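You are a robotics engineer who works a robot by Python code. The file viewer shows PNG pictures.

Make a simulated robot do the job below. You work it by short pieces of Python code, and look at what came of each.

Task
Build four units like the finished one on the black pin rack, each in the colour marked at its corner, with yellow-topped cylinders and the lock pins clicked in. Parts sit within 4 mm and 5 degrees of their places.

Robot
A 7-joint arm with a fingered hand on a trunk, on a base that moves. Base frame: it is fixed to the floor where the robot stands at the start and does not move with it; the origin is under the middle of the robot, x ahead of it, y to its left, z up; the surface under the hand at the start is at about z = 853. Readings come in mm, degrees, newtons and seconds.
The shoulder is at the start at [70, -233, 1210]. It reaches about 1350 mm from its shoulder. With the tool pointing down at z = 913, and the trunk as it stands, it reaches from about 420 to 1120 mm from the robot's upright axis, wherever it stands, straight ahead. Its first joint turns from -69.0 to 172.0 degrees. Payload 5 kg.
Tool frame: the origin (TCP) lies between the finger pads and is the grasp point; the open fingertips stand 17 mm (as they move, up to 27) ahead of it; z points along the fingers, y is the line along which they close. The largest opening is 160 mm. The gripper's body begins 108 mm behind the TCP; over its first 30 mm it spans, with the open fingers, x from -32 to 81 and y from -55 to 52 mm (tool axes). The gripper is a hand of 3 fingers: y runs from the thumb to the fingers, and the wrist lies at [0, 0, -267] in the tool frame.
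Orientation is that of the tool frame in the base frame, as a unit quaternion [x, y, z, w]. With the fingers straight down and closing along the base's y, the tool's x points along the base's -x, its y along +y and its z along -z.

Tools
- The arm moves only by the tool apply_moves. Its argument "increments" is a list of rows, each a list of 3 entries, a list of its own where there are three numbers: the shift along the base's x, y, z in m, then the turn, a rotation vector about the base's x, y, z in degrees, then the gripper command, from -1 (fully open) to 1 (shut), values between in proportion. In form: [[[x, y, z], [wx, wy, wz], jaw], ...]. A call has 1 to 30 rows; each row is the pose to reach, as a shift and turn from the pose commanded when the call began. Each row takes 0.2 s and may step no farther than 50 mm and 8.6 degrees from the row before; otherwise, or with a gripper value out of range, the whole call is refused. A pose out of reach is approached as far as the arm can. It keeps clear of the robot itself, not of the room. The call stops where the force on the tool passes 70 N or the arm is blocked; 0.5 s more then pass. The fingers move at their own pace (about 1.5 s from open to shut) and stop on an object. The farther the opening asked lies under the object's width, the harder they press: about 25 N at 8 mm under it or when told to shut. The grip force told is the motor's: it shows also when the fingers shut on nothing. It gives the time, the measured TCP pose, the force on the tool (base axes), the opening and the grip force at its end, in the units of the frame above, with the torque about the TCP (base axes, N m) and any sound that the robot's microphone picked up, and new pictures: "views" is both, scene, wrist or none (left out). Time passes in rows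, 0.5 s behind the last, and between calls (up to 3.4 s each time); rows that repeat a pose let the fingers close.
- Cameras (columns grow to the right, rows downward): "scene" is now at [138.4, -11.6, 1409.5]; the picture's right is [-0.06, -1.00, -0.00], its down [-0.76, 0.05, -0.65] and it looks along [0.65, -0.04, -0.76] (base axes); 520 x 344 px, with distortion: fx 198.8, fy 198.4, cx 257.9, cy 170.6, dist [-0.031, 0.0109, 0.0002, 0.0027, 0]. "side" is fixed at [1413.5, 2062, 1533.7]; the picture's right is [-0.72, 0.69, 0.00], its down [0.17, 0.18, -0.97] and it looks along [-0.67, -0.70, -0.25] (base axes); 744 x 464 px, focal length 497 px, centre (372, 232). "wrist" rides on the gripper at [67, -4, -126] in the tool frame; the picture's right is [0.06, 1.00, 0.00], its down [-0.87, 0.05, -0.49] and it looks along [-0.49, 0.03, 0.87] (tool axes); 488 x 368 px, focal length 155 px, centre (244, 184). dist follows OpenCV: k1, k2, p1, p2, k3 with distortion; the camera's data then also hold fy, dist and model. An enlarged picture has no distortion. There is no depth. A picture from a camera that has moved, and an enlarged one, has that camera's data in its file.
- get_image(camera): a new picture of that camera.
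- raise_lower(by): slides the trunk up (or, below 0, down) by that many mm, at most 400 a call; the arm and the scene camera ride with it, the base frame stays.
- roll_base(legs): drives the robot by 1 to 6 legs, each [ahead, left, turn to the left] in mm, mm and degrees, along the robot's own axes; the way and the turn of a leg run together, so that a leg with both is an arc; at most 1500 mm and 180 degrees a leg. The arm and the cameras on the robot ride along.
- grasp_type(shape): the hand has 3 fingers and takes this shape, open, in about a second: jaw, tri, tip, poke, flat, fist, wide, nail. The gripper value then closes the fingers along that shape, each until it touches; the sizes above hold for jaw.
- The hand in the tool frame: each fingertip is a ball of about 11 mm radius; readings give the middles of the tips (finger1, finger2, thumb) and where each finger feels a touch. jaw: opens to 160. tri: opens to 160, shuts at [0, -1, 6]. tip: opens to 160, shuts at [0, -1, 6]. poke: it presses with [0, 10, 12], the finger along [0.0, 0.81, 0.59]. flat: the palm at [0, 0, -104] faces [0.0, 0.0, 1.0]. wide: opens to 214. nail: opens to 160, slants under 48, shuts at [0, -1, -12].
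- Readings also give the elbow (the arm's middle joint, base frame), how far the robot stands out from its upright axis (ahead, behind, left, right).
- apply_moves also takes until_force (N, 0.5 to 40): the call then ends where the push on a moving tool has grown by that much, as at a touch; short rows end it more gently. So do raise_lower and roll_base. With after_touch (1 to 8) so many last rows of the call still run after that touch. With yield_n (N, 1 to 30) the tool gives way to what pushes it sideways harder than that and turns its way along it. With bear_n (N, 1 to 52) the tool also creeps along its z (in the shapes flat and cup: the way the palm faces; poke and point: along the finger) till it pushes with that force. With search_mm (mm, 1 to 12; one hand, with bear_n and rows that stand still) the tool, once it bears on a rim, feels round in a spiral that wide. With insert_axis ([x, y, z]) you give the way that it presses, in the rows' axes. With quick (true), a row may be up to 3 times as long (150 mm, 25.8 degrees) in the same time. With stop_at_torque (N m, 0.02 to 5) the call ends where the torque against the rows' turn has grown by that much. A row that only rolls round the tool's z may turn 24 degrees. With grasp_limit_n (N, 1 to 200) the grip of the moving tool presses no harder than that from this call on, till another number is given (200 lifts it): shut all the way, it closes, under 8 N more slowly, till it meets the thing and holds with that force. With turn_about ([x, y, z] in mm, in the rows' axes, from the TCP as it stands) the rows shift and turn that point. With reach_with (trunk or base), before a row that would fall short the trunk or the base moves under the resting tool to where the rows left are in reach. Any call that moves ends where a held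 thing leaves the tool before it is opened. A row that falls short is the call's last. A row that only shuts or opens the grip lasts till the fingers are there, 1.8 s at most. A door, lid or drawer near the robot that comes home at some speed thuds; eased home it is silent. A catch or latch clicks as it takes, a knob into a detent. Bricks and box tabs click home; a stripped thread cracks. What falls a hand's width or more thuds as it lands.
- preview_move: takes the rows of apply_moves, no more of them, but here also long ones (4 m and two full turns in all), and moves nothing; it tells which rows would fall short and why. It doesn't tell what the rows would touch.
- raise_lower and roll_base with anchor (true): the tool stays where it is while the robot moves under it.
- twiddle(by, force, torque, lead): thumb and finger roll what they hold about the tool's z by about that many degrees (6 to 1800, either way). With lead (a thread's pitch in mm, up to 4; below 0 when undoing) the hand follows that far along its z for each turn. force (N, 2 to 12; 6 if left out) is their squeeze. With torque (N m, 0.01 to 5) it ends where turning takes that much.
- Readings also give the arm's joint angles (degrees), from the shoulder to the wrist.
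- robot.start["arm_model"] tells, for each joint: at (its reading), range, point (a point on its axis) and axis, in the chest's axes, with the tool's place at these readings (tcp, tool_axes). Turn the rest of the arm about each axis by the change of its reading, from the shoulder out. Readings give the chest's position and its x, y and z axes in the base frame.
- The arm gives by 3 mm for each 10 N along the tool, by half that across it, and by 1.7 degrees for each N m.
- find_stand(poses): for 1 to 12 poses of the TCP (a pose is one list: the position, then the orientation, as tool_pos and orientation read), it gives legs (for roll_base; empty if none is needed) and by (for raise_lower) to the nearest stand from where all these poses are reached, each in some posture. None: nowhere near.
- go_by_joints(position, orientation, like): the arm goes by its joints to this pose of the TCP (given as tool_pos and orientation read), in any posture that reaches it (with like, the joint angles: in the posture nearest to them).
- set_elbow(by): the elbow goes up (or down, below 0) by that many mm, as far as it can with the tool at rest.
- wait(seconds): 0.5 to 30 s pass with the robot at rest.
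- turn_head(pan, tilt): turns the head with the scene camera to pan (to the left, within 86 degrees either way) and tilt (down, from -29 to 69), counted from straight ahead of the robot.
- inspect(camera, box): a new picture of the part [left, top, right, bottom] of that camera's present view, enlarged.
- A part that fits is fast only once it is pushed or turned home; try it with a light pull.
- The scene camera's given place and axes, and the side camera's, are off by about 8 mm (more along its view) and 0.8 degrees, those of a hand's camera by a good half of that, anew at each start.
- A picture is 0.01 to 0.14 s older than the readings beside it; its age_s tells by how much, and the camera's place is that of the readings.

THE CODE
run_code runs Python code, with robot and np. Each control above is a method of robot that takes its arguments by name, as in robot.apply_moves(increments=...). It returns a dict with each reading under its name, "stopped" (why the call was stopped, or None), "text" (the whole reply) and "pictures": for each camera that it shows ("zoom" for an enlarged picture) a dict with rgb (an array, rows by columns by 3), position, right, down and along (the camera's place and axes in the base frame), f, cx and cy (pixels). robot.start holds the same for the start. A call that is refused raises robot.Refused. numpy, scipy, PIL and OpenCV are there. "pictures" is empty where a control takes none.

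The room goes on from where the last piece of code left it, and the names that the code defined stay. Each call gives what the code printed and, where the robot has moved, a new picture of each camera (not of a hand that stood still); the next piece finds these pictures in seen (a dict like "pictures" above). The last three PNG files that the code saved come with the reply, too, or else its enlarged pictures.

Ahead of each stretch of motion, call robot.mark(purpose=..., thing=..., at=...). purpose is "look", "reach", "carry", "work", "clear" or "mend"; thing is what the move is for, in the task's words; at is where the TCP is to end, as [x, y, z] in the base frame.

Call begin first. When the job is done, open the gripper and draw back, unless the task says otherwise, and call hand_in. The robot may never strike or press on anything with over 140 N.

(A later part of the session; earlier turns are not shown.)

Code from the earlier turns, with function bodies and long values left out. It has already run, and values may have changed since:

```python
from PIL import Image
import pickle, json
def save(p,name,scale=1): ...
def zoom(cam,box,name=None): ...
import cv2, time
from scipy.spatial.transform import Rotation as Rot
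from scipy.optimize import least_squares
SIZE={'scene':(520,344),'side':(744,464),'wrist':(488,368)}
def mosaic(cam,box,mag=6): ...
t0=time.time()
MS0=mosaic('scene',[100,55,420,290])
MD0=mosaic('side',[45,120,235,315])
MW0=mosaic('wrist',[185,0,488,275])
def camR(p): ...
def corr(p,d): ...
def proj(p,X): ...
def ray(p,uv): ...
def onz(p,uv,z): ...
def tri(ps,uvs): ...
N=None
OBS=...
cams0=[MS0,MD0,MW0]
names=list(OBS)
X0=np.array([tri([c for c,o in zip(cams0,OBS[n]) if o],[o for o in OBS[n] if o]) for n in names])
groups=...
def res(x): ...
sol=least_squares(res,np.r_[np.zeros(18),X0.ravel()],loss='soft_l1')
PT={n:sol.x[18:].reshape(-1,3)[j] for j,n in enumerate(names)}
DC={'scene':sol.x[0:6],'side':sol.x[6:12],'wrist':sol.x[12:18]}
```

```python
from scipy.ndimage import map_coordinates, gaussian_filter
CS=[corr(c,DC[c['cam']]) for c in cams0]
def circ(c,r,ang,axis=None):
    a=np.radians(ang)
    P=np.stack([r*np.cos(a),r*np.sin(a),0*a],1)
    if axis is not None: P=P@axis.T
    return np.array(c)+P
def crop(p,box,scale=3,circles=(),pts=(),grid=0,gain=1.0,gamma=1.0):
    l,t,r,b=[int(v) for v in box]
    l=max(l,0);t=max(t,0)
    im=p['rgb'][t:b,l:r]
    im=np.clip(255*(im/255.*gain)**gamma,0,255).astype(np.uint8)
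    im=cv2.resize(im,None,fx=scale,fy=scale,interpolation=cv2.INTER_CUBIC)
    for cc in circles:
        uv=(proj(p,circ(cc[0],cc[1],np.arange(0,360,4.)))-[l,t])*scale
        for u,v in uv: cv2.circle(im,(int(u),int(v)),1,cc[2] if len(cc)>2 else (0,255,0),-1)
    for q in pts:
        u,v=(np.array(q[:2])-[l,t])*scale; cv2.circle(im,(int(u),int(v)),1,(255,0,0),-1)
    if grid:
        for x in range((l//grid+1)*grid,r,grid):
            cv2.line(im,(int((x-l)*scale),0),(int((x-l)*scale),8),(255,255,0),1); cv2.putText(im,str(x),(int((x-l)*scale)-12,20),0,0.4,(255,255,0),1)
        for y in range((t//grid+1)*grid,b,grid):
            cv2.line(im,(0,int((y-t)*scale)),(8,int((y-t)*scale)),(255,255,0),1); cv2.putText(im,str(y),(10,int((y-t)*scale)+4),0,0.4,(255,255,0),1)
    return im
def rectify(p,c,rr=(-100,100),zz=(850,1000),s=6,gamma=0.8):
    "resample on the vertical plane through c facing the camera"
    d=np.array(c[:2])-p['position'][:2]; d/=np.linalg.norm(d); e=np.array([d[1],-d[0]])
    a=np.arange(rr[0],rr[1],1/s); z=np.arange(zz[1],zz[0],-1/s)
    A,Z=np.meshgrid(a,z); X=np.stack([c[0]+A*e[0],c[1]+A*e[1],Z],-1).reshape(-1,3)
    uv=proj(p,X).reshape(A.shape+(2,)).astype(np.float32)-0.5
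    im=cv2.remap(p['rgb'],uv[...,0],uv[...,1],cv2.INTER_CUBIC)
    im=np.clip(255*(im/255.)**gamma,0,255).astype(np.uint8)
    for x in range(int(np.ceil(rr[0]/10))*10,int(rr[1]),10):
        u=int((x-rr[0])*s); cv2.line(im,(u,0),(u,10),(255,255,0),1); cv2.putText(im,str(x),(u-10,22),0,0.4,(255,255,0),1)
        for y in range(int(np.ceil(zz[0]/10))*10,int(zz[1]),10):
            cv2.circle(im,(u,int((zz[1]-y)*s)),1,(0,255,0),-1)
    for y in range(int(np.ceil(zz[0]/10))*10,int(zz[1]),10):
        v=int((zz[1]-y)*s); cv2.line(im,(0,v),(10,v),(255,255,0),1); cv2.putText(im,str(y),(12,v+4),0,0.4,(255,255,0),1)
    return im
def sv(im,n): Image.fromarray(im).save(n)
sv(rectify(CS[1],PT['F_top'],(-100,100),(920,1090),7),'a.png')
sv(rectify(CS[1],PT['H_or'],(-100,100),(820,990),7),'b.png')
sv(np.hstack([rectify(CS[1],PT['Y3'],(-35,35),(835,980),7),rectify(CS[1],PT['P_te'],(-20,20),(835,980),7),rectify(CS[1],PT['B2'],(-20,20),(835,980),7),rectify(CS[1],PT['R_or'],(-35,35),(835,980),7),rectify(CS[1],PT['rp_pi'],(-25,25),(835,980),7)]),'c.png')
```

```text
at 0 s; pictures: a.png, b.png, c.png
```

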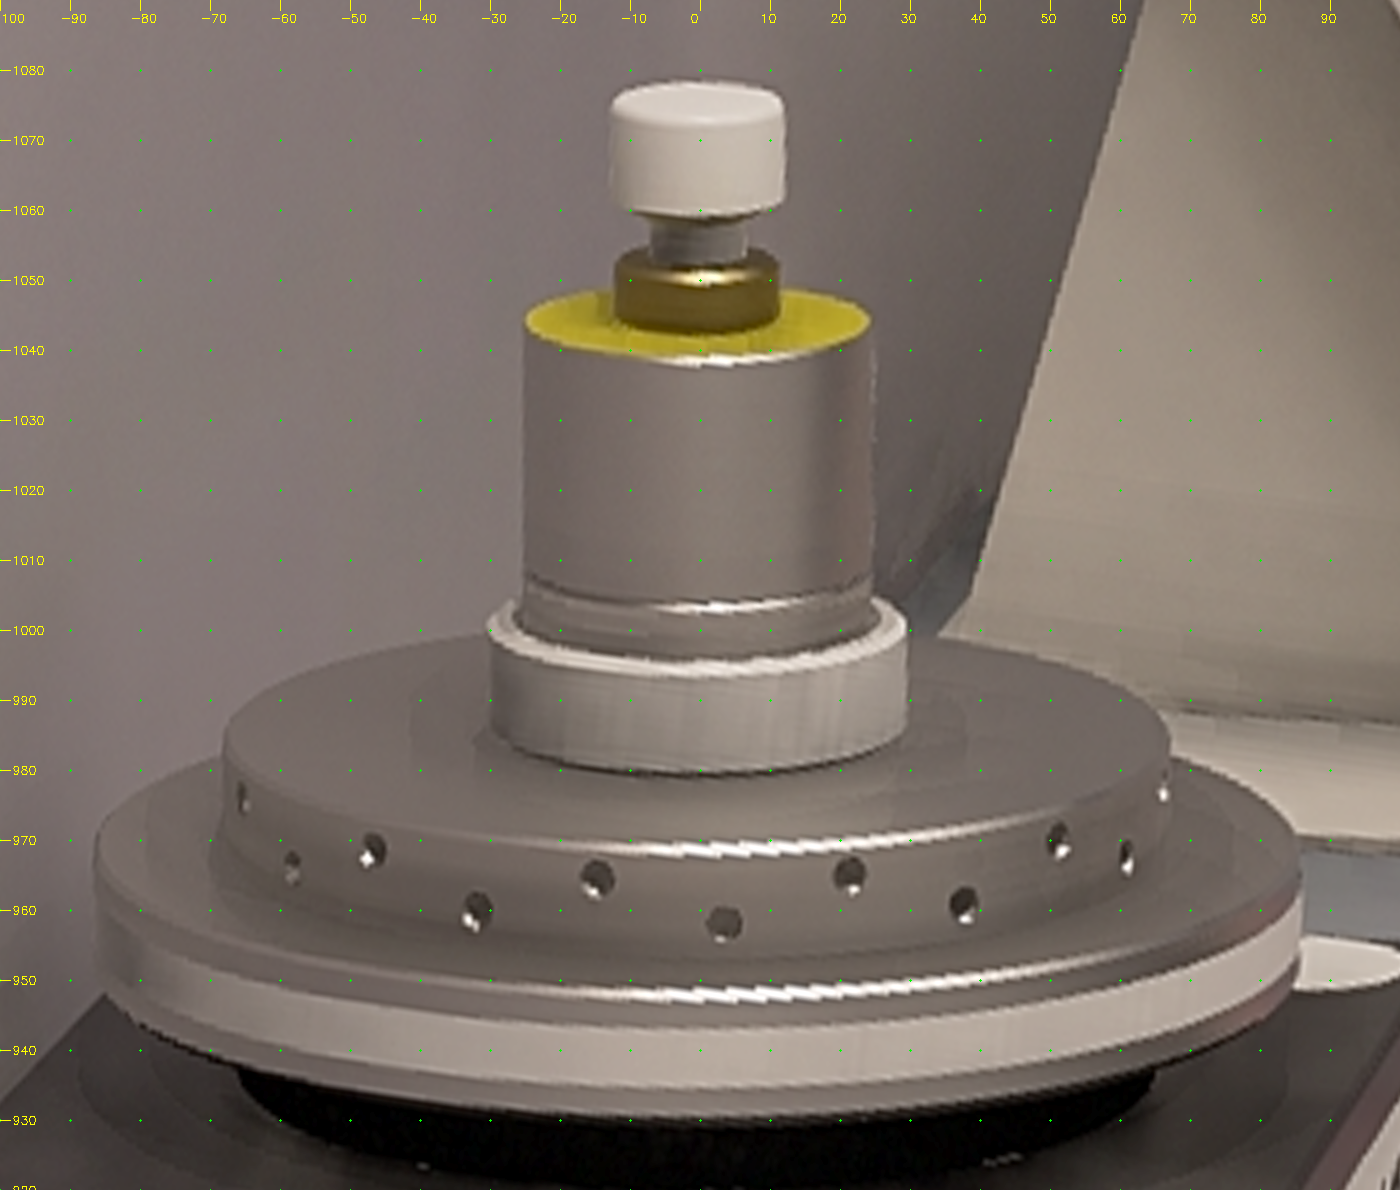

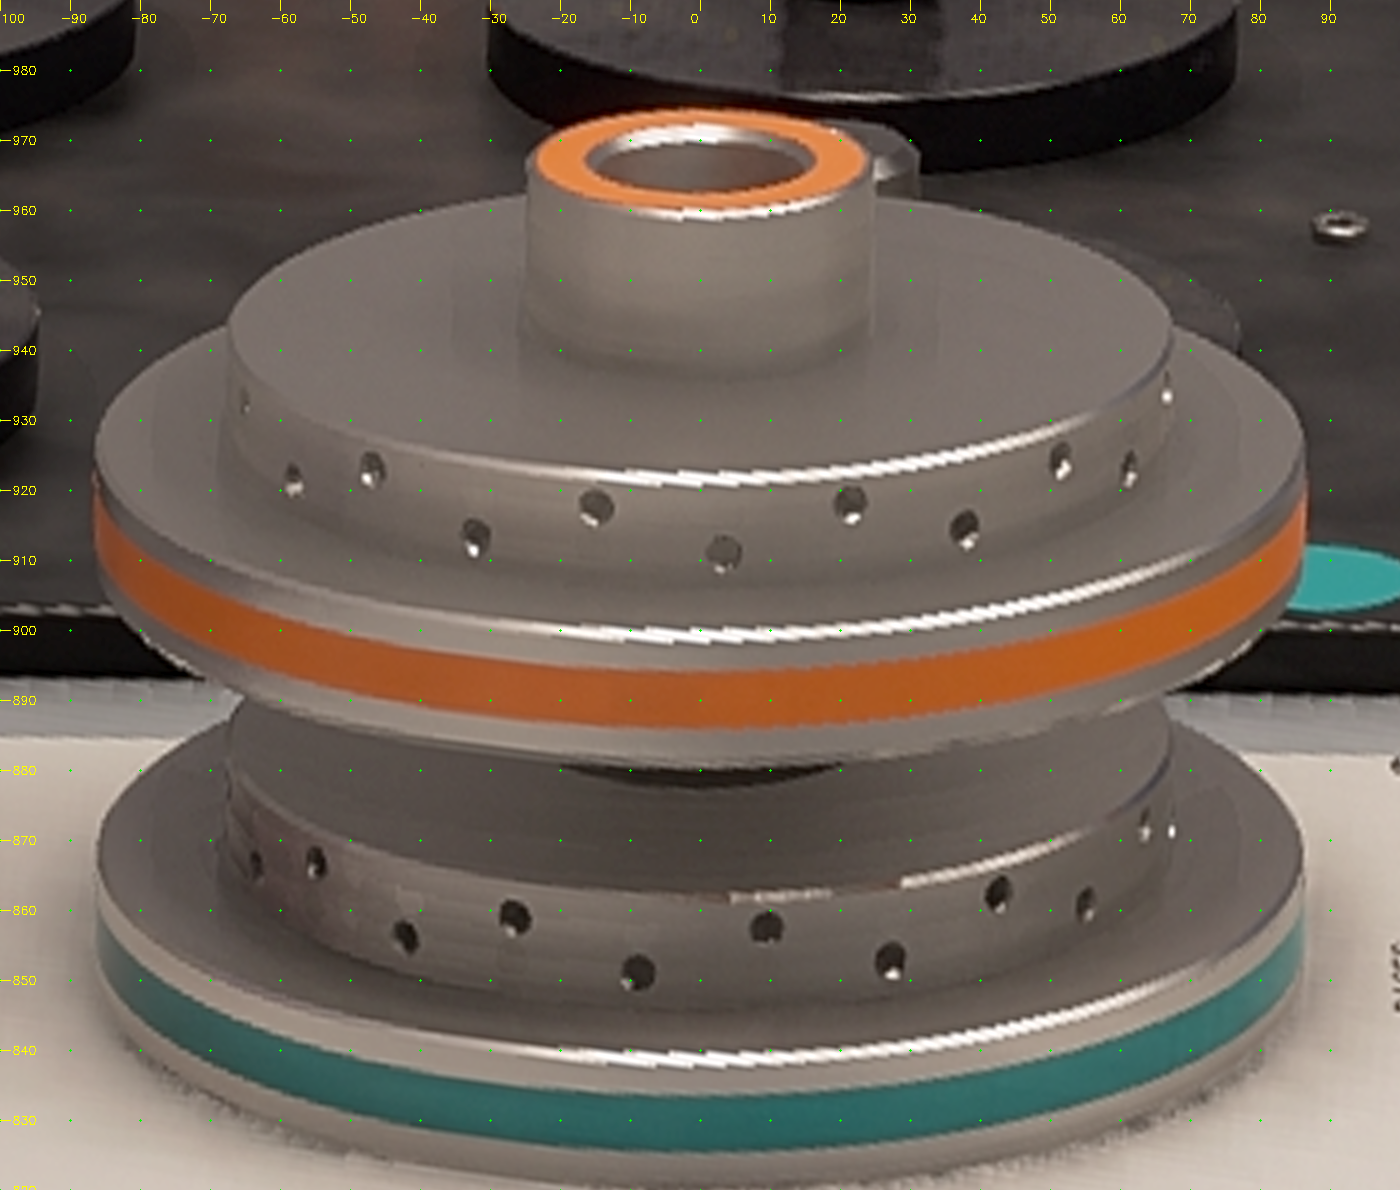

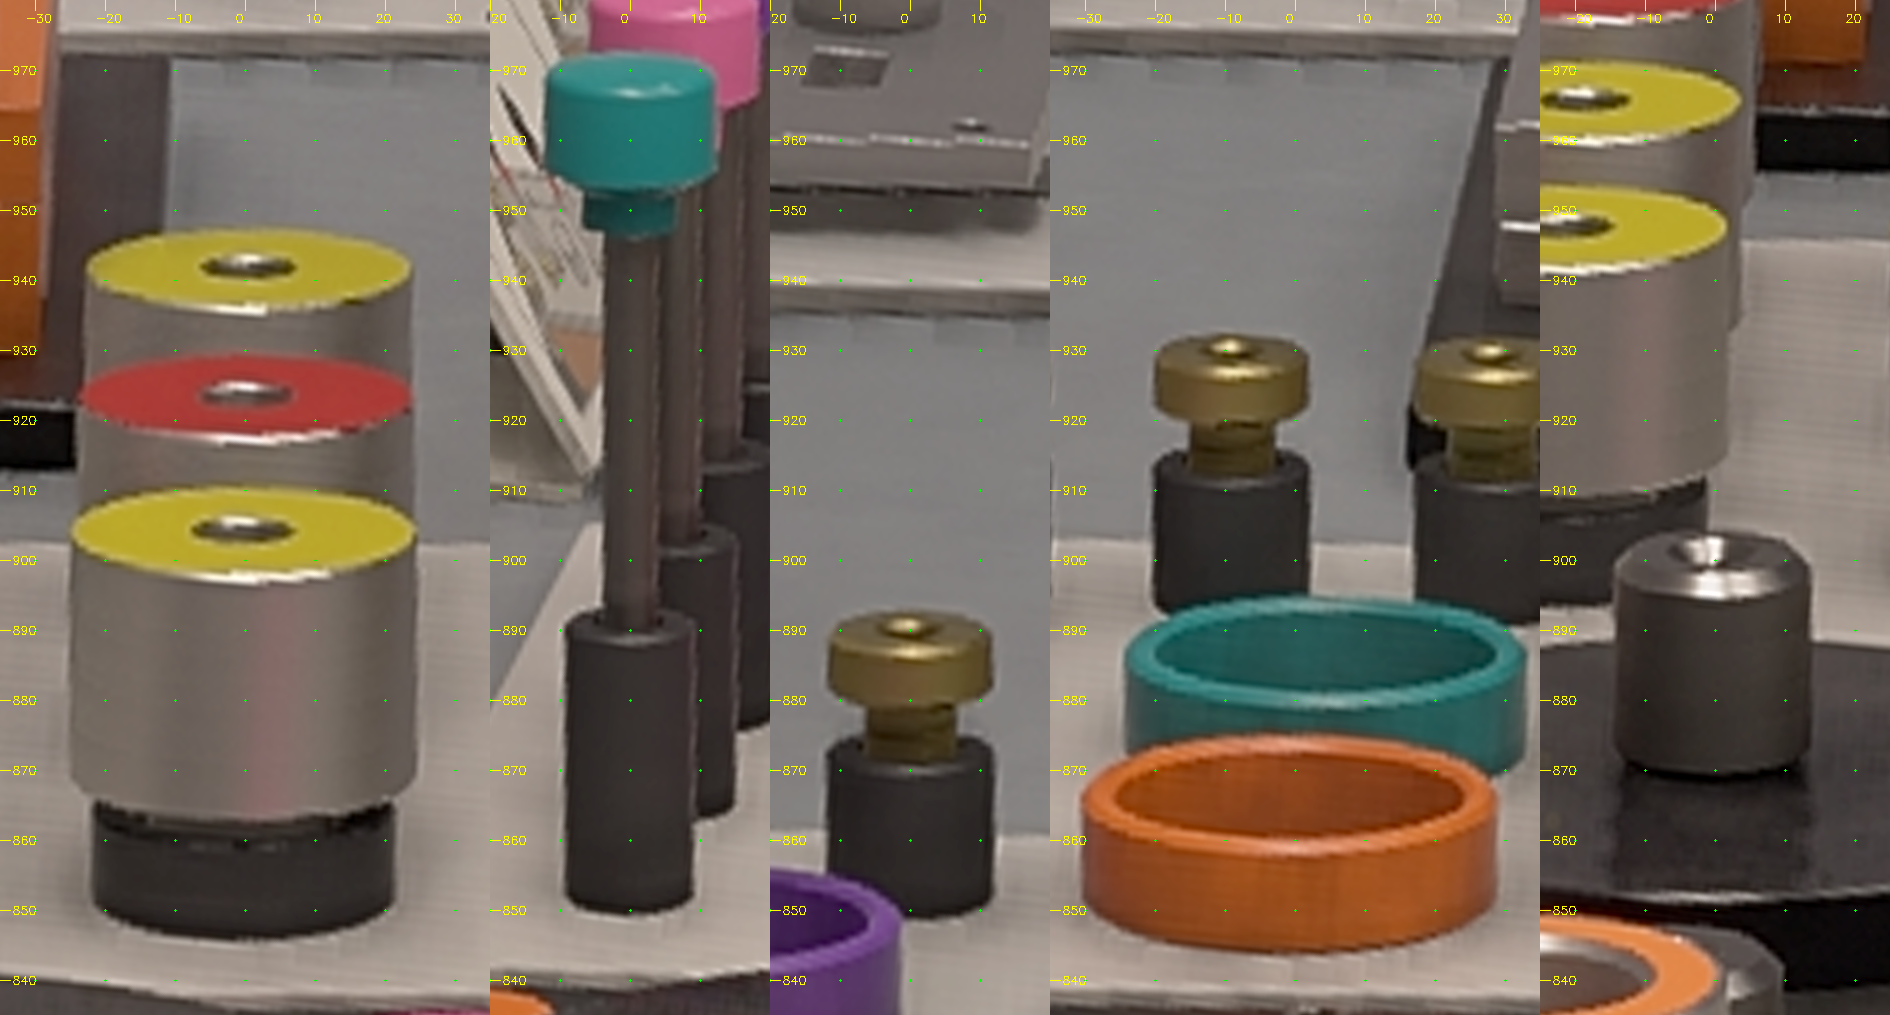

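```python
from scipy.interpolate import CubicSpline, PchipInterpolator
R0=Rot.from_quat([0,1,0,0])
def Ryaw(y): return Rot.from_euler('z',y,degrees=True)*R0
ST={'pos':np.array(robot.start['tool_pos'],float),'R':Rot.from_quat(robot.start['orientation']),'g':-1.0,'last':robot.start}
def gv(op): return float(np.clip(1-op/80.,-1,1))
def prev(pos,yaw):
    d=(np.array(pos)-ST['pos'])/1000; w=np.degrees((Ryaw(yaw)*ST['R'].inv()).as_rotvec())
    return robot.preview_move(increments=[[d.tolist(),w.tolist(),0.0]])
for n,z in [('H_or',960),('H_pu',900),('rp_pu',930),('rp_pi',930),('Y3',900),('Y4',900),('Y4',1000),('B1',885),('P_or',960),('P_or',1100)]:
    for yaw in (-25,20,65):
        r=prev([PT[n][0],PT[n][1],z],yaw); print(n,z,yaw,r['text'][:300].replace('\n',' | '))
```

```text
y 450.0 mm and 15.0 degrees; another posture of the arm reaches the last pose; with reach_with the robot looks for a place from which the rows are in reach) | fingertips at the last pose, as now bent (base frame): [[7
H_or 960 20 would fall short: row 1 (row 1: joint 2, 5 at its end (1 is at the shoulder); short by 450.0 mm and 12.0 degrees; another posture of the arm reaches the last pose; with reach_with the robot looks for a place from which the rows are in reach) | fingertips at the last pose, as now bent (base frame): [[6
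H_or 960 65 would fall short: row 1 (row 1: joint 2, 5 at its end (1 is at the shoulder); short by 450.0 mm and 40.0 degrees; another posture of the arm reaches the last pose; with reach_with the robot looks for a place from which the rows are in reach) | fingertips at the last pose, as now bent (base frame): [[6
H_pu 900 -25 would fall short: row 1 (row 1: joint 2, 5 at its end (1 is at the shoulder); short by 440.0 mm and 15.0 degrees; another posture of the arm reaches the last pose; with reach_with the robot looks for a place from which the rows are in reach) | fingertips at the last pose, as now bent (base frame): [[9
H_pu 900 20 would fall short: row 1 (row 1: joint 2, 5 at its end (1 is at the shoulder); short by 440.0 mm and 13.0 degrees; another posture of the arm reaches the last pose; with reach_with the robot looks for a place from which the rows are in reach) | fingertips at the last pose, as now bent (base frame): [[8
H_pu 900 65 would fall short: row 1 (row 1: joint 2, 5 at its end (1 is at the shoulder); short by 440.0 mm and 39.0 degrees; another posture of the arm reaches the last pose; with reach_with the robot looks for a place from which the rows are in reach) | fingertips at the last pose, as now bent (base frame): [[7
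rp_pu 930 -25 would fall short: row 1 (row 1: joint 1, 2, 5 at its end (1 is at the shoulder); short by 194.0 mm and 10.0 degrees; another posture of the arm reaches the last pose; with reach_with the robot looks for a place from which the rows are in reach) | fingertips at the last pose, as now bent (base frame): 
rp_pu 930 20 would fall short: row 1 (row 1: joint 1, 2, 5 at its end (1 is at the shoulder); short by 194.0 mm and 7.0 degrees; another posture of the arm reaches the last pose; with reach_with the robot looks for a place from which the rows are in reach) | fingertips at the last pose, as now bent (base frame): [
rp_pu 930 65 would fall short: row 1 (row 1: joint 1, 2, 5 at its end (1 is at the shoulder); short by 194.0 mm and 25.0 degrees; another posture of the arm reaches the last pose; with reach_with the robot looks for a place from which the rows are in reach) | fingertips at the last pose, as now bent (base frame): 
rp_pi 930 -25 would fall short: row 1 (row 1: joint 1, 2 at its end (1 is at the shoulder); short by 42.0 mm and 2.0 degrees; another posture of the arm reaches the last pose; with reach_with the robot looks for a place from which the rows are in reach) | fingertips at the last pose, as now bent (base frame): [[525
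rp_pi 930 20 would fall short: row 1 (row 1: joint 1, 2 at its end (1 is at the shoulder); short by 42.0 mm and 2.0 degrees; another posture of the arm reaches the last pose; with reach_with the robot looks for a place from which the rows are in reach) | fingertips at the last pose, as now bent (base frame): [[456
rp_pi 930 65 would fall short: row 1 (row 1: joint 1, 2 at its end (1 is at the shoulder); short by 42.0 mm and 6.0 degrees; another posture of the arm reaches the last pose; with reach_with the robot looks for a place from which the rows are in reach) | fingertips at the last pose, as now bent (base frame): [[413
Y3 900 -25 would fall short: row 1 (row 1: joint 2, 4 at its end (1 is at the shoulder); short by 163.0 mm and 10.0 degrees; the last pose is in reach with the trunk moved by 250.0 mm; with reach_with the robot looks for a place from which the rows are in reach) | fingertips at the last pose, as now bent (base f
Y3 900 20 would fall short: row 1 (row 1: joint 2, 4 at its end (1 is at the shoulder); short by 163.0 mm and 9.0 degrees; the last pose is in reach with the trunk moved by 250.0 mm; with reach_with the robot looks for a place from which the rows are in reach) | fingertips at the last pose, as now bent (base fr
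Y3 900 65 would fall short: row 1 (row 1: joint 2, 4 at its end (1 is at the shoulder); short by 163.0 mm and 26.0 degrees; the last pose is in reach with the trunk moved by 250.0 mm; with reach_with the robot looks for a place from which the rows are in reach) | fingertips at the last pose, as now bent (base f
Y4 900 -25 would fall short: row 1 (row 1: joint 2, 4 at its end (1 is at the shoulder); short by 192.0 mm and 12.0 degrees; the last pose is in reach with the trunk moved by 300.0 mm; with reach_with the robot looks for a place from which the rows are in reach) | fingertips at the last pose, as now bent (base f
Y4 900 20 would fall short: row 1 (row 1: joint 2, 4 at its end (1 is at the shoulder); short by 192.0 mm and 10.0 degrees; the last pose is in reach with the trunk moved by 300.0 mm; with reach_with the robot looks for a place from which the rows are in reach) | fingertips at the last pose, as now bent (base f
Y4 900 65 would fall short: row 1 (row 1: joint 2, 4 at its end (1 is at the shoulder); short by 192.0 mm and 31.0 degrees; the last pose is in reach with the trunk moved by 300.0 mm; with reach_with the robot looks for a place from which the rows are in reach) | fingertips at the last pose, as now bent (base f
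Y4 1000 -25 would fall short: row 1 (row 1: joint 2, 4 at its end (1 is at the shoulder); short by 145.0 mm and 11.0 degrees; the last pose is in reach with the trunk moved by -250.0 mm; with reach_with the robot looks for a place from which the rows are in reach) | fingertips at the last pose, as now bent (base 
Y4 1000 20 would fall short: row 1 (row 1: joint 2, 4 at its end (1 is at the shoulder); short by 145.0 mm and 9.0 degrees; the last pose is in reach with the trunk moved by -250.0 mm; with reach_with the robot looks for a place from which the rows are in reach) | fingertips at the last pose, as now bent (base f
Y4 1000 65 would fall short: row 1 (row 1: joint 4 at its end (1 is at the shoulder); short by 146.0 mm and 28.0 degrees; the last pose is in reach with the trunk moved by -250.0 mm; with reach_with the robot looks for a place from which the rows are in reach) | fingertips at the last pose, as now bent (base fra
B1 885 -25 every row is in reach | fingertips at the last pose, as now bent (base frame): [[572.0, -362.0, 880.0], [599.0, -374.0, 880.0], [509.0, -533.0, 882.0]]
B1 885 20 every row is in reach | fingertips at the last pose, as now bent (base frame): [[503.0, -370.0, 880.0], [531.0, -360.0, 880.0], [580.0, -536.0, 882.0]]
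B1 885 65 every row is in reach | fingertips at the last pose, as now bent (base frame): [[460.0, -425.0, 880.0], [473.0, -398.0, 880.0], [631.0, -488.0, 882.0]]
P_or 960 -25 every row is in reach | fingertips at the last pose, as now bent (base frame): [[627.0, -359.0, 955.0], [655.0, -372.0, 955.0], [564.0, -531.0, 957.0]]
P_or 960 20 every row is in reach | fingertips at the last pose, as now bent (base frame): [[558.0, -368.0, 955.0], [586.0, -357.0, 955.0], [635.0, -534.0, 957.0]]
P_or 960 65 every row is in reach | fingertips at the last pose, as now bent (base frame): [[515.0, -423.0, 955.0], [528.0, -396.0, 955.0], [687.0, -486.0, 957.0]]
P_or 1100 -25 every row is in reach | fingertips at the last pose, as now bent (base frame): [[627.0, -359.0, 1095.0], [655.0, -372.0, 1095.0], [564.0, -531.0, 1097.0]]
P_or 1100 20 every row is in reach | fingertips at the last pose, as now bent (base frame): [[558.0, -368.0, 1095.0], [586.0, -357.0, 1095.0], [635.0, -534.0, 1097.0]]
P_or 1100 65 every row is in reach | fingertips at the last pose, as now bent (base frame): [[515.0, -423.0, 1095.0], [528.0, -396.0, 1095.0], [687.0, -486.0, 1097.0]]
at 0 s; pictures: scene, wrist, side
```

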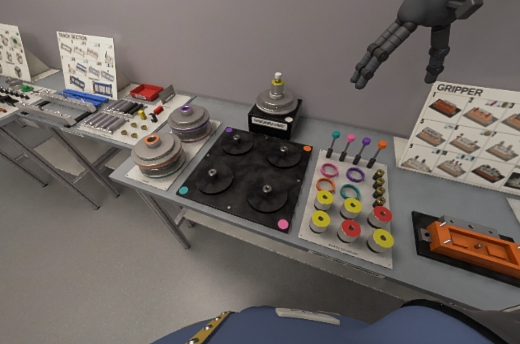

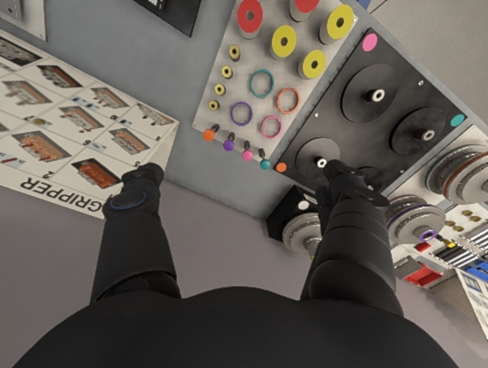

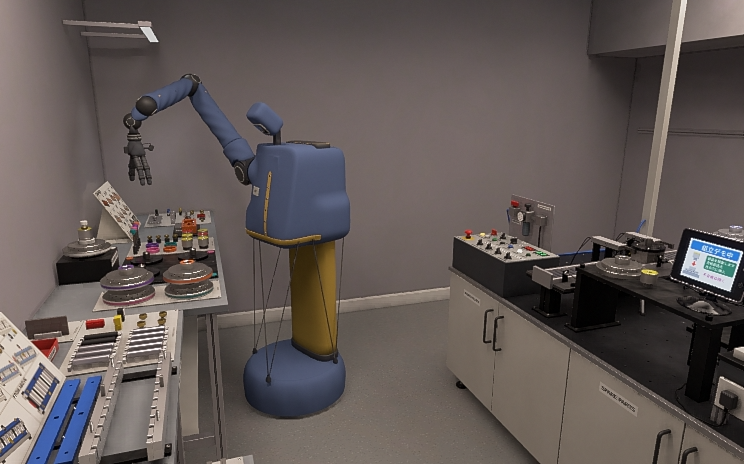

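```python
AM=robot.start['arm_model']
AT=np.array(AM['at']); RNG=np.array(AM['range']); JP=np.array(AM['point']); JA=np.array(AM['axis']); JA=JA/np.linalg.norm(JA,axis=1)[:,None]
TCP0=np.array(AM['tcp']); TA=np.array(AM['tool_axes']).T
u,s,vt=np.linalg.svd(TA); TA=u@vt
def rodr(a,t):
    K=np.array([[0,-a[2],a[1]],[a[2],0,-a[0]],[-a[1],a[0],0]]); return np.eye(3)+np.sin(t)*K+(1-np.cos(t))*K@K
def fk(q):
    R=np.eye(3);t=np.zeros(3);ax=[];pt=[]
    for i in range(7):
        ax.append(R@JA[i]);pt.append(R@JP[i]+t)
        Ri=rodr(JA[i],np.radians(q[i]-AT[i])); t=t+R@(JP[i]-Ri@JP[i]); R=R@Ri
    return R@TCP0+t,R@TA,np.array(ax),np.array(pt)
MID=RNG.mean(1); HALF=(RNG[:,1]-RNG[:,0])/2
def ik(p,Rm,q0,it=60,center=0.0):
    q=np.array(q0,float)
    for k in range(it):
        x,R,ax,pt=fk(q)
        e=np.r_[(p-x)/300,Rot.from_matrix(Rm@R.T).as_rotvec()]
        J=np.vstack([np.cross(ax,x-pt).T/300,ax.T])
        Ji=J.T@np.linalg.inv(J@J.T+1e-3*np.eye(6))
        n=np.linalg.norm(e); 
        dq=Ji@(e*min(1,0.3/max(n,1e-9)))
        if center:
            s=(q-MID)/HALF; g=-center*s**5/HALF*60
            nv=np.linalg.svd(J)[2][-1]; dq+=nv*np.clip(nv@g,-0.08,0.08)
        q=np.clip(q+np.degrees(dq),RNG[:,0],RNG[:,1])
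        if n<1e-4 and (not center or np.abs(dq).max()<2e-3): break
    x,R,ax,pt=fk(q)
    return q,np.linalg.norm(p-x),np.degrees(np.linalg.norm(Rot.from_matrix(Rm@R.T).as_rotvec())),pt[3]
def margin(q): return np.minimum(q-RNG[:,0],RNG[:,1]-q)
KEY=[('H_or',905),('H_or',1030),('H_pu',905),('H_pu',1030),('rp_pu',925),('rp_pu',1120),('rp_pi',925),('rp_pi',1120),('rp_te',925),('rp_or',925),('Y3',895),('Y4',895),('Y4',1000),('Y1',895),('B1',885),('B4',885),('P_or',960),('P_or',1100)]
def evalstand(bx,by,hd,dz,yaw=-25,q0=AT,verbose=False,keys=KEY):
    Rb=Rot.from_euler('z',hd,degrees=True).as_matrix(); c=np.array([bx,by,1209+dz]); worst=1e9
    for n,z in keys:
        p=Rb.T@(np.array([PT[n][0],PT[n][1],z])-c)
        q,e,er,el=ik(p,Rb.T@Ryaw(yaw).as_matrix(),q0,center=0.5,it=40)
        m=margin(q).min()-e-er
        if verbose: print(n,z,q.round(0),round(e,1),'elbow',(Rb@el+c).round(0),round(m,1))
        worst=min(worst,m)
    return worst
evalstand(0,0,0,0,verbose=True)
poses=[[PT[n][0],PT[n][1],z]+Ryaw(-25).as_quat().tolist() for n,z in [('H_or',905),('H_pu',905),('H_pu',1030),('rp_pu',925),('rp_pi',925),('rp_pi',1120),('Y3',895),('Y4',895),('Y4',1000),('B1',885),('P_or',1100)]]
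try: print(robot.find_stand(poses=[[p[:3],p[3:]] for p in poses])['text'])
except Exception as e: 
    print(e); print(robot.find_stand(poses=poses)['text'])
```

```text
H_or 905 [-62. 147.  60. 104. -50.  19. 137.] 406.9 elbow [ 508. -506. 1423.] -448.6
H_or 1030 [-54. 147.  64. 102. -53.  29. 135.] 387.0 elbow [ 473. -504. 1485.] -426.2
H_pu 905 [-65. 147.  52.  87. -50.  26. 119.] 429.7 elbow [ 518. -508. 1396.] -468.4
H_pu 1030 [-58. 147.  55.  85. -54.  35. 116.] 414.6 elbow [ 491. -507. 1453.] -452.3
rp_pu 925 [-61. 147.  55. 103. -57.  22. 113.] 179.3 elbow [ 503. -507. 1432.] -199.6
rp_pu 1120 [-47. 147.  58.  99. -62.  38. 108.] 172.9 elbow [ 439. -506. 1529.] -193.0
rp_pi 925 [-56. 147.  61. 137. -59.  12. 132.] 36.9 elbow [ 481. -505. 1472.] -45.0
rp_pi 1120 [-38. 147.  67. 132. -61.  36. 128.] 19.4 elbow [ 377. -503. 1591.] -23.7
rp_te 925 [-59. 147.  62. 121. -55.  16. 135.] 180.5 elbow [ 492. -505. 1454.] -205.4
rp_or 925 [-56. 147.  52. 116. -60.  18. 106.] 19.6 elbow [ 484. -508. 1464.] -22.7
Y3 895 [-49. 141.  48. 144. -56.   3. 129.] 112.3 elbow [ 425. -555. 1497.] -122.6
Y4 895 [-17. 123.   9. 144. -56.   2. 103.] 176.5 elbow [ 192. -692. 1503.] -192.6
Y4 1000 [  4. 125.  11. 144. -59.  24. 104.] 164.3 elbow [  80. -680. 1546.] -180.0
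Y1 895 [-47. 139.  42. 144. -56.   5. 118.] 22.8 elbow [ 408. -578. 1491.] -24.8
B1 885 [-32. 125.  16. 128. -56.  11.  81.] 0.0 elbow [ 271. -683. 1471.] 16.0
B4 885 [-26. 123.  12. 143. -56.   5.  91.] 0.0 elbow [ 237. -692. 1479.] 0.9
P_or 960 [-30. 129.  20. 122. -59.  20.  79.] 0.0 elbow [ 277. -656. 1510.] 18.1
P_or 1100 [-18. 133.  20. 118. -64.  33.  76.] 0.0 elbow [ 220. -626. 1578.] 13.6
a pose must be a list of 7 entries
legs: [[0.0, 300.0, 0.0]]
by: 0.0
at 0 s; pictures: scene, wrist, side
```

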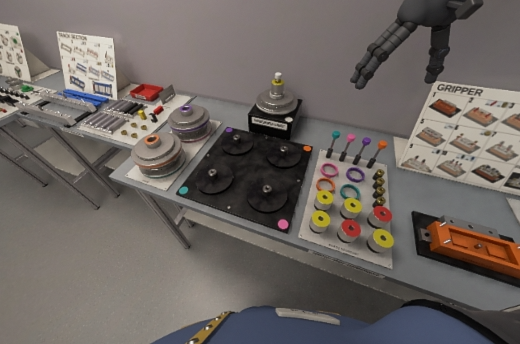

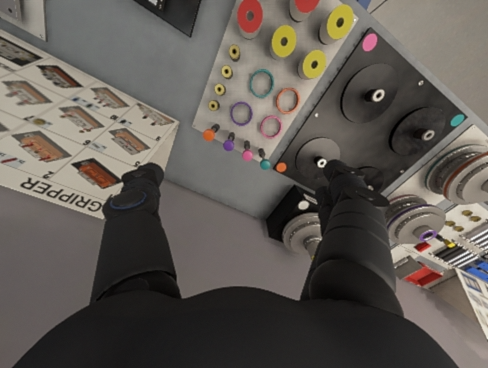

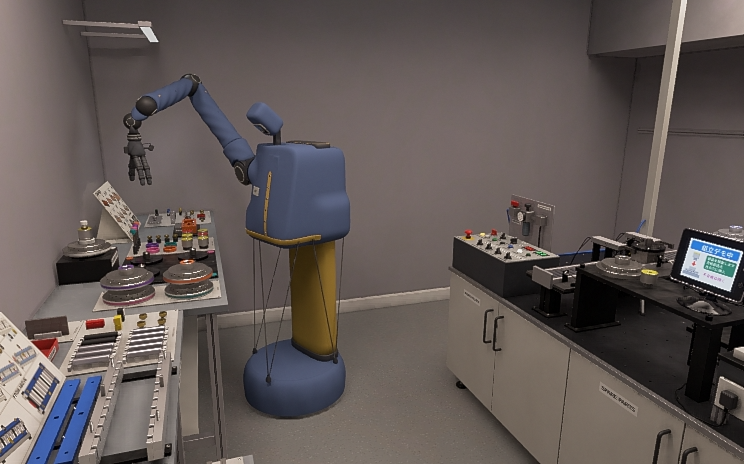

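```python
t0=time.time()
for dz in (0,150,300):
    print('dz',dz)
    ys=range(300,-1001,-100)
    print('   y:',' '.join('%5d'%y for y in ys))
    for x in range(1100,299,-100):
        row=[]
        for y in ys:
            m=1e9
            for z in (900,1080):
                q,e,er,el=ik(np.array([x,y,z-1209-dz]),Ryaw(0).as_matrix(),AT,center=0.5,it=30)
                m=min(m,margin(q).min()-e-er)
            row.append(m)
        print('%5d'%x,' '.join('%5.0f'%v for v in row))
print(time.time()-t0)
rng=np.random.default_rng(0)
for dz in (0,300):
  for p in ([700,100,920],[600,-200,920]):
    print(dz,p)
    for k in range(14):
        q,e,er,el=ik(np.array(p)-[0,0,1209+dz],Ryaw(0).as_matrix(),MID+HALF*rng.uniform(-.9,.9,7),center=0.5,it=80)
        if e<1 and er<0.5: print('  ',q.round(0),el.round(0),margin(q).min().round(0))
```

```text
dz 0
   y:   300   200   100     0  -100  -200  -300  -400  -500  -600  -700  -800  -900 -1000
 1100  -707  -628  -556  -493  -440  -397  -365  -342  -319  -279  -364  -459  -455  -544
 1000  -620  -533  -451  -374  -311  -258  -217  -191  -180  -178  -150  -237  -408  -324
  900  -543  -450  -360  -274  -198  -135   -82   -47   -25   -20   -35   -37  -146  -343
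  800  -477  -380  -285  -195  -111   -48    -3     3     6     7     7     6     5  -100
  700  -428  -328  -231  -139   -57    -0     5     9    11    12    13    13    12     9
  600  -395  -294  -197  -106   -30     4    10    13    15    16    16    16    16    16
  500  -379  -278  -182   -93   -21     4     4     8    13    17    17    17    17    18
  400  -380  -281  -186  -110   -88  -106   -96   -45     3    12    15    15    16    18
  300  -399  -311  -263  -238  -235  -260  -244  -173   -70     4    11    11    13    15
dz 150
   y:   300   200   100     0  -100  -200  -300  -400  -500  -600  -700  -800  -900 -1000
 1100  -740  -661  -587  -518  -458  -408  -370  -348  -345  -373  -443  -541  -575  -631
 1000  -657  -571  -489  -412  -342  -282  -234  -204  -195  -211  -259  -351  -473  -551
  900  -585  -494  -405  -321  -243  -174  -119   -85   -76   -81  -115  -181  -285  -437
  800  -527  -431  -338  -249  -166   -92   -36     0     2     3     2   -18  -113  -254
  700  -483  -384  -289  -198  -113   -35     2     6     9    11    12    10     4   -78
  600  -454  -355  -259  -169   -84    -7     5    11    16    21    24    24    19     8
  500  -442  -344  -250  -161   -79    -2     4     7    13    21    25    26    26    27
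  400  -446  -350  -260  -176  -106  -109   -99   -49     3    12    22    24    25    27
  300  -468  -382  -327  -281  -242  -262  -244  -175   -73     4    15    20    21    24
dz 300
   y:   300   200   100     0  -100  -200  -300  -400  -500  -600  -700  -800  -900 -1000
 1100  -809  -735  -667  -606  -554  -513  -485  -472  -478  -505  -560  -640  -683  -796
 1000  -733  -653  -579  -512  -455  -408  -377  -362  -366  -387  -428  -491  -584  -663
  900  -668  -584  -506  -434  -372  -323  -291  -281  -274  -280  -307  -360  -441  -556
  800  -617  -530  -448  -373  -309  -259  -230  -197  -173  -169  -189  -236  -311  -420
  700  -580  -491  -407  -332  -267  -217  -174  -124   -88   -71   -77  -116  -188  -294
  600  -558  -469  -386  -311  -247  -197  -135   -75   -25     1     2     1   -62  -174
  500  -554  -466  -385  -311  -249  -200  -123   -50     2     8    12    13     8   -35
  400  -568  -483  -404  -333  -273  -226  -139   -45     6    15    25    34    35    27
  300  -605  -530  -469  -413  -362  -318  -191  -117   -22     7    18    29    31    34
19.377068996429443
0 [700, 100, 920]
   [ 117.    9. -117.  102.  -62.   21.   92.] [ 575. -279.  239.] 22.0
0 [600, -200, 920]
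   [ 122.   41. -123.  128.  -67.   13.   82.] [ 452. -574.  221.] 16.0
   [ 121.   42. -122.  127.  -68.   12.   82.] [ 453. -576.  217.] 16.0
   [ 121.   42. -122.  127.  -68.   12.   82.] [ 453. -576.  218.] 16.0
   [-51. 143.  47. 128. -58.  14.  83.] [ 443. -544.  276.] 4.0
300 [700, 100, 920]
   [  88.    8. -117.   91.  -63.   -2.   83.] [ 627. -271.  -32.] 21.0
   [  87.    8. -116.   91.  -64.   -3.   83.] [ 626. -273.  -38.] 20.0
   [  88.    8. -117.   91.  -63.   -2.   83.] [ 627. -271.  -32.] 21.0
   [  87.    8. -116.   91.  -64.   -3.   83.] [ 626. -273.  -38.] 20.0
300 [600, -200, 920]
   [  85.   41. -116.  115.  -65.  -15.   71.] [ 508. -574.  -47.] 19.0
   [  86.   41. -116.  115.  -65.  -15.   71.] [ 508. -574.  -47.] 19.0
   [  85.   41. -116.  115.  -65.  -15.   71.] [ 508. -574.  -47.] 19.0
at 0 s; pictures: none, as the robot has not moved
```

```python
TH=np.array([0.907,-0.421]); TL=np.array([0.421,0.907])
from scipy.interpolate import RegularGridInterpolator
t0=time.time()
gx=np.arange(-300,1101,70.); gy=np.arange(-1300,-99,70.)
MAP={}
for dz in (0,100):
    Mm=np.zeros((len(gx),len(gy),2))
    for i,x in enumerate(gx):
        for j,y in enumerate(gy):
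            yw=np.degrees(np.arctan2(y+228,x-70))
            for k,z in enumerate((890,1110)):
                q,e,er,el=ik(np.array([x,y,z-1209-dz]),Ryaw(yw*0.7).as_matrix(),AT,center=0.5,it=22)
                Mm[i,j,k]=margin(q).min()-e-er
    MAP[dz]=Mm
    print('dz',dz,time.time()-t0); print('   y:',' '.join('%4d'%y for y in gy[::-1]))
    for i in range(len(gx)-1,-1,-1): print('%5d'%gx[i],' '.join('%4.0f'%max(v,-99) for v in Mm[i,::-1].min(1)))
```

```text
dz 0 16.10379457473755
   y: -110 -180 -250 -320 -390 -460 -530 -600 -670 -740 -810 -880 -950 -1020 -1090 -1160 -1230 -1300
 1100  -99  -99  -99  -99  -99  -99  -99  -99  -99  -99  -99  -99  -99  -99  -99  -99  -99  -99
 1030  -99  -99  -99  -99  -99  -99  -99  -99  -99  -99  -99  -99  -99  -99  -99  -99  -99  -99
  960  -99  -99  -99  -99  -99  -99  -99  -99  -99  -99  -99  -99  -99  -99  -99  -99  -99  -99
  890  -99  -99  -99  -74  -52  -36  -27  -27  -35  -47  -39  -99  -99  -99  -99  -99  -99  -99
  820  -99  -79  -44  -16    1    2    3    4    4    3    2    2  -59  -99  -99  -99  -99  -99
  750  -75  -35   -4    2    5    7    8    9    9    9    8    7    6  -39  -99  -99  -99  -99
  680  -44   -5    3    6    9   10   11   12   12   12   12   11   11    8  -49  -99  -99  -99
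  610  -27    2    6    9   12   13   14   14   14   14   14   14   14   14    8  -99  -99  -99
  540  -18    3    9   10   12   15   15   15   15   15   15   15   15   16   17    5  -99  -99
  470  -17    0   -1    1    4    8   12   15   15   14   14   15   15   17   19   17  -90  -99
  400  -88  -99  -99  -87  -50    0    6   12   13   13   13   14   15   16   19   22   10  -99
  330  -99  -99  -99  -99  -99  -80   -6    6   11   10   11   12   13   15   18   23   23  -99
  260  -99  -99  -99  -99  -99  -99  -68    2    7    7    8    9   11   14   17   22   29  -81
  190  -99  -99  -99  -99  -99  -99  -99  -19    2    3    4    6    8   11   16   22   29  -17
  120  -99  -99  -99  -99  -99  -99  -99  -43  -32  -25   -6    2    5    9   14   21   29   -2
   50  -99  -99  -99  -99  -99  -99  -99  -87  -93  -82  -60  -24    2    7   12   20   30    2
  -20  -99  -99  -99  -99  -99  -99  -99  -99  -99  -99  -99  -74  -12    5   11   19   30  -11
  -90  -99  -99  -99  -99  -99  -99  -99  -99  -99  -99  -99  -99  -48    3   10   19   31  -64
 -160  -99  -99  -99  -99  -99  -99  -99  -99  -99  -99  -99  -99  -75    2   10   19   28  -99
 -230  -99  -99  -99  -99  -99  -99  -99  -99  -99  -99  -99  -99  -91    1   10   21   13  -99
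 -300  -99  -99  -99  -99  -99  -99  -99  -99  -99  -99  -99  -99  -95    2   11   23  -48  -99
dz 100 31.87880802154541
   y: -110 -180 -250 -320 -390 -460 -530 -600 -670 -740 -810 -880 -950 -1020 -1090 -1160 -1230 -1300
 1100  -99  -99  -99  -99  -99  -99  -99  -99  -99  -99  -99  -99  -99  -99  -99  -99  -99  -99
 1030  -99  -99  -99  -99  -99  -99  -99  -99  -99  -99  -99  -99  -99  -99  -99  -99  -99  -99
  960  -99  -99  -99  -99  -99  -99  -99  -99  -99  -99  -99  -99  -99  -99  -99  -99  -99  -99
  890  -99  -99  -99  -62  -34  -21  -15  -20  -39  -74  -99  -99  -99  -99  -99  -99  -99  -99
  820  -99  -90  -38    0    2    4    5    5    4    3   -7  -77  -99  -99  -99  -99  -99  -99
  750  -99  -42    0    4    6    8   10   11   11   10    8    3  -40  -99  -99  -99  -99  -99
  680  -67  -13    3    7   10   13   15   17   17   18   16   13    7  -23  -99  -99  -99  -99
  610  -46    0    5   10   14   17   19   19   20   20   20   20   18    9  -33  -99  -99  -99
  540  -37    1    7   10   12   16   20   21   21   21   21   21   22   22    9  -85  -99  -99
  470  -38    0    0    1    4    8   13   19   20   20   20   21   22   23   23    5  -99  -99
  400  -79  -95  -98  -81  -46    0    6   12   19   19   19   20   21   23   25   19  -78  -99
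  330  -99  -99  -99  -99  -99  -73   -3    7   14   16   16   17   19   21   24   28    7  -99
  260  -99  -99  -99  -99  -99  -99  -62    2   10   12   13   14   17   19   23   28   25  -99
  190  -99  -99  -99  -99  -99  -99  -99  -15    7    7    9   11   13   17   21   27   34  -99
  120  -99  -99  -99  -99  -99  -99  -99  -36    1    2    4    7   10   14   19   25   34  -37
   50  -99  -99  -99  -99  -99  -99  -99  -65  -60  -42  -12    2    7   11   17   24   33    7
  -20  -99  -99  -99  -99  -99  -99  -99  -99  -99  -99  -71  -20    3    9   15   23   33  -99
  -90  -99  -99  -99  -99  -99  -99  -99  -99  -99  -99  -99  -66    1    7   13   22   25  -99
 -160  -99  -99  -99  -99  -99  -99  -99  -99  -99  -99  -99  -99  -22    5   12   21   11  -99
 -230  -99  -99  -99  -99  -99  -99  -99  -99  -99  -99  -99  -99  -41    4   12   22  -45  -99
 -300  -99  -99  -99  -99  -99  -99  -99  -99  -99  -99  -99  -99  -50    4   12   14  -99  -99
at 0 s; pictures: none, as the robot has not moved
```

```python
pts=np.array([PT[n][:2] for n in ['H_or','H_pu','rp_pu','rp_pi','rp_te','rp_or','Y1','Y2','Y3','Y4','B1','B4','P_or','P_te']])
for dz in (0,100):
    I=RegularGridInterpolator((gx,gy),MAP[dz].min(2),bounds_error=False,fill_value=-99)
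    out=[]
    for hd in range(-25,70,5):
        Rb=Rot.from_euler('z',hd,degrees=True).as_matrix()[:2,:2]; best=(-1e9,)
        for a in range(-500,21,20):
            for l in range(-300,900,20):
                b=a*TH+l*TL
                m=I((pts-b)@Rb).min()
                if m>best[0]: best=(round(float(m),1),hd,a,l,b.round(0))
        print(dz,best)
```

```text
0 (-0.7, -25, 20, 820, array([363., 735.]))
0 (1.9, -20, -20, 800, array([319., 734.]))
0 (4.5, -15, -60, 780, array([274., 733.]))
0 (5.6, -10, -80, 820, array([273., 777.]))
0 (8.3, -5, -120, 760, array([211., 740.]))
0 (8.9, 0, -140, 800, array([210., 785.]))
0 (8.1, 5, -220, 720, array([104., 746.]))
0 (7.7, 10, -260, 640, array([ 34., 690.]))
0 (6.9, 15, -300, 580, array([-28., 652.]))
0 (6.3, 20, -340, 520, array([-89., 615.]))
0 (4.9, 25, -360, 440, array([-141.,  551.]))
0 (4.5, 30, -400, 420, array([-186.,  549.]))
0 (4.4, 35, -440, 360, array([-248.,  512.]))
0 (3.0, 40, -460, 340, array([-274.,  502.]))
0 (-3.8, 45, -480, 280, array([-317.,  456.]))
0 (-16.1, 50, -500, 220, array([-361.,  410.]))
0 (-46.5, 55, -500, 160, array([-386.,  356.]))
0 (-49.7, 60, -200, -220, array([-274., -115.]))
0 (-58.9, 65, -160, -280, array([-263., -187.]))
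100 (-10.8, -25, 20, 780, array([347., 699.]))
100 (-0.8, -20, 0, 760, array([320., 689.]))
100 (2.7, -15, -40, 760, array([284., 706.]))
100 (5.7, -10, -80, 720, array([231., 687.]))
100 (7.3, -5, -120, 700, array([186., 685.]))
100 (10.0, 0, -160, 700, array([150., 702.]))
100 (11.4, 5, -180, 660, array([115., 674.]))
100 (10.6, 10, -220, 680, array([ 87., 709.]))
100 (10.7, 15, -280, 580, array([-10., 644.]))
100 (10.0, 20, -320, 540, array([-63., 624.]))
100 (8.3, 25, -340, 460, array([-115.,  560.]))
100 (7.7, 30, -380, 420, array([-168.,  541.]))
100 (5.9, 35, -400, 400, array([-194.,  531.]))
100 (2.4, 40, -420, 320, array([-246.,  467.]))
100 (-7.2, 45, -440, 260, array([-290.,  421.]))
100 (-17.9, 50, -460, 200, array([-333.,  375.]))
100 (-39.2, 55, -460, 160, array([-350.,  339.]))
100 (-57.3, 60, -480, 160, array([-368.,  347.]))
100 (-64.6, 65, -180, -220, array([-256., -124.]))
at 0 s; pictures: none, as the robot has not moved
```

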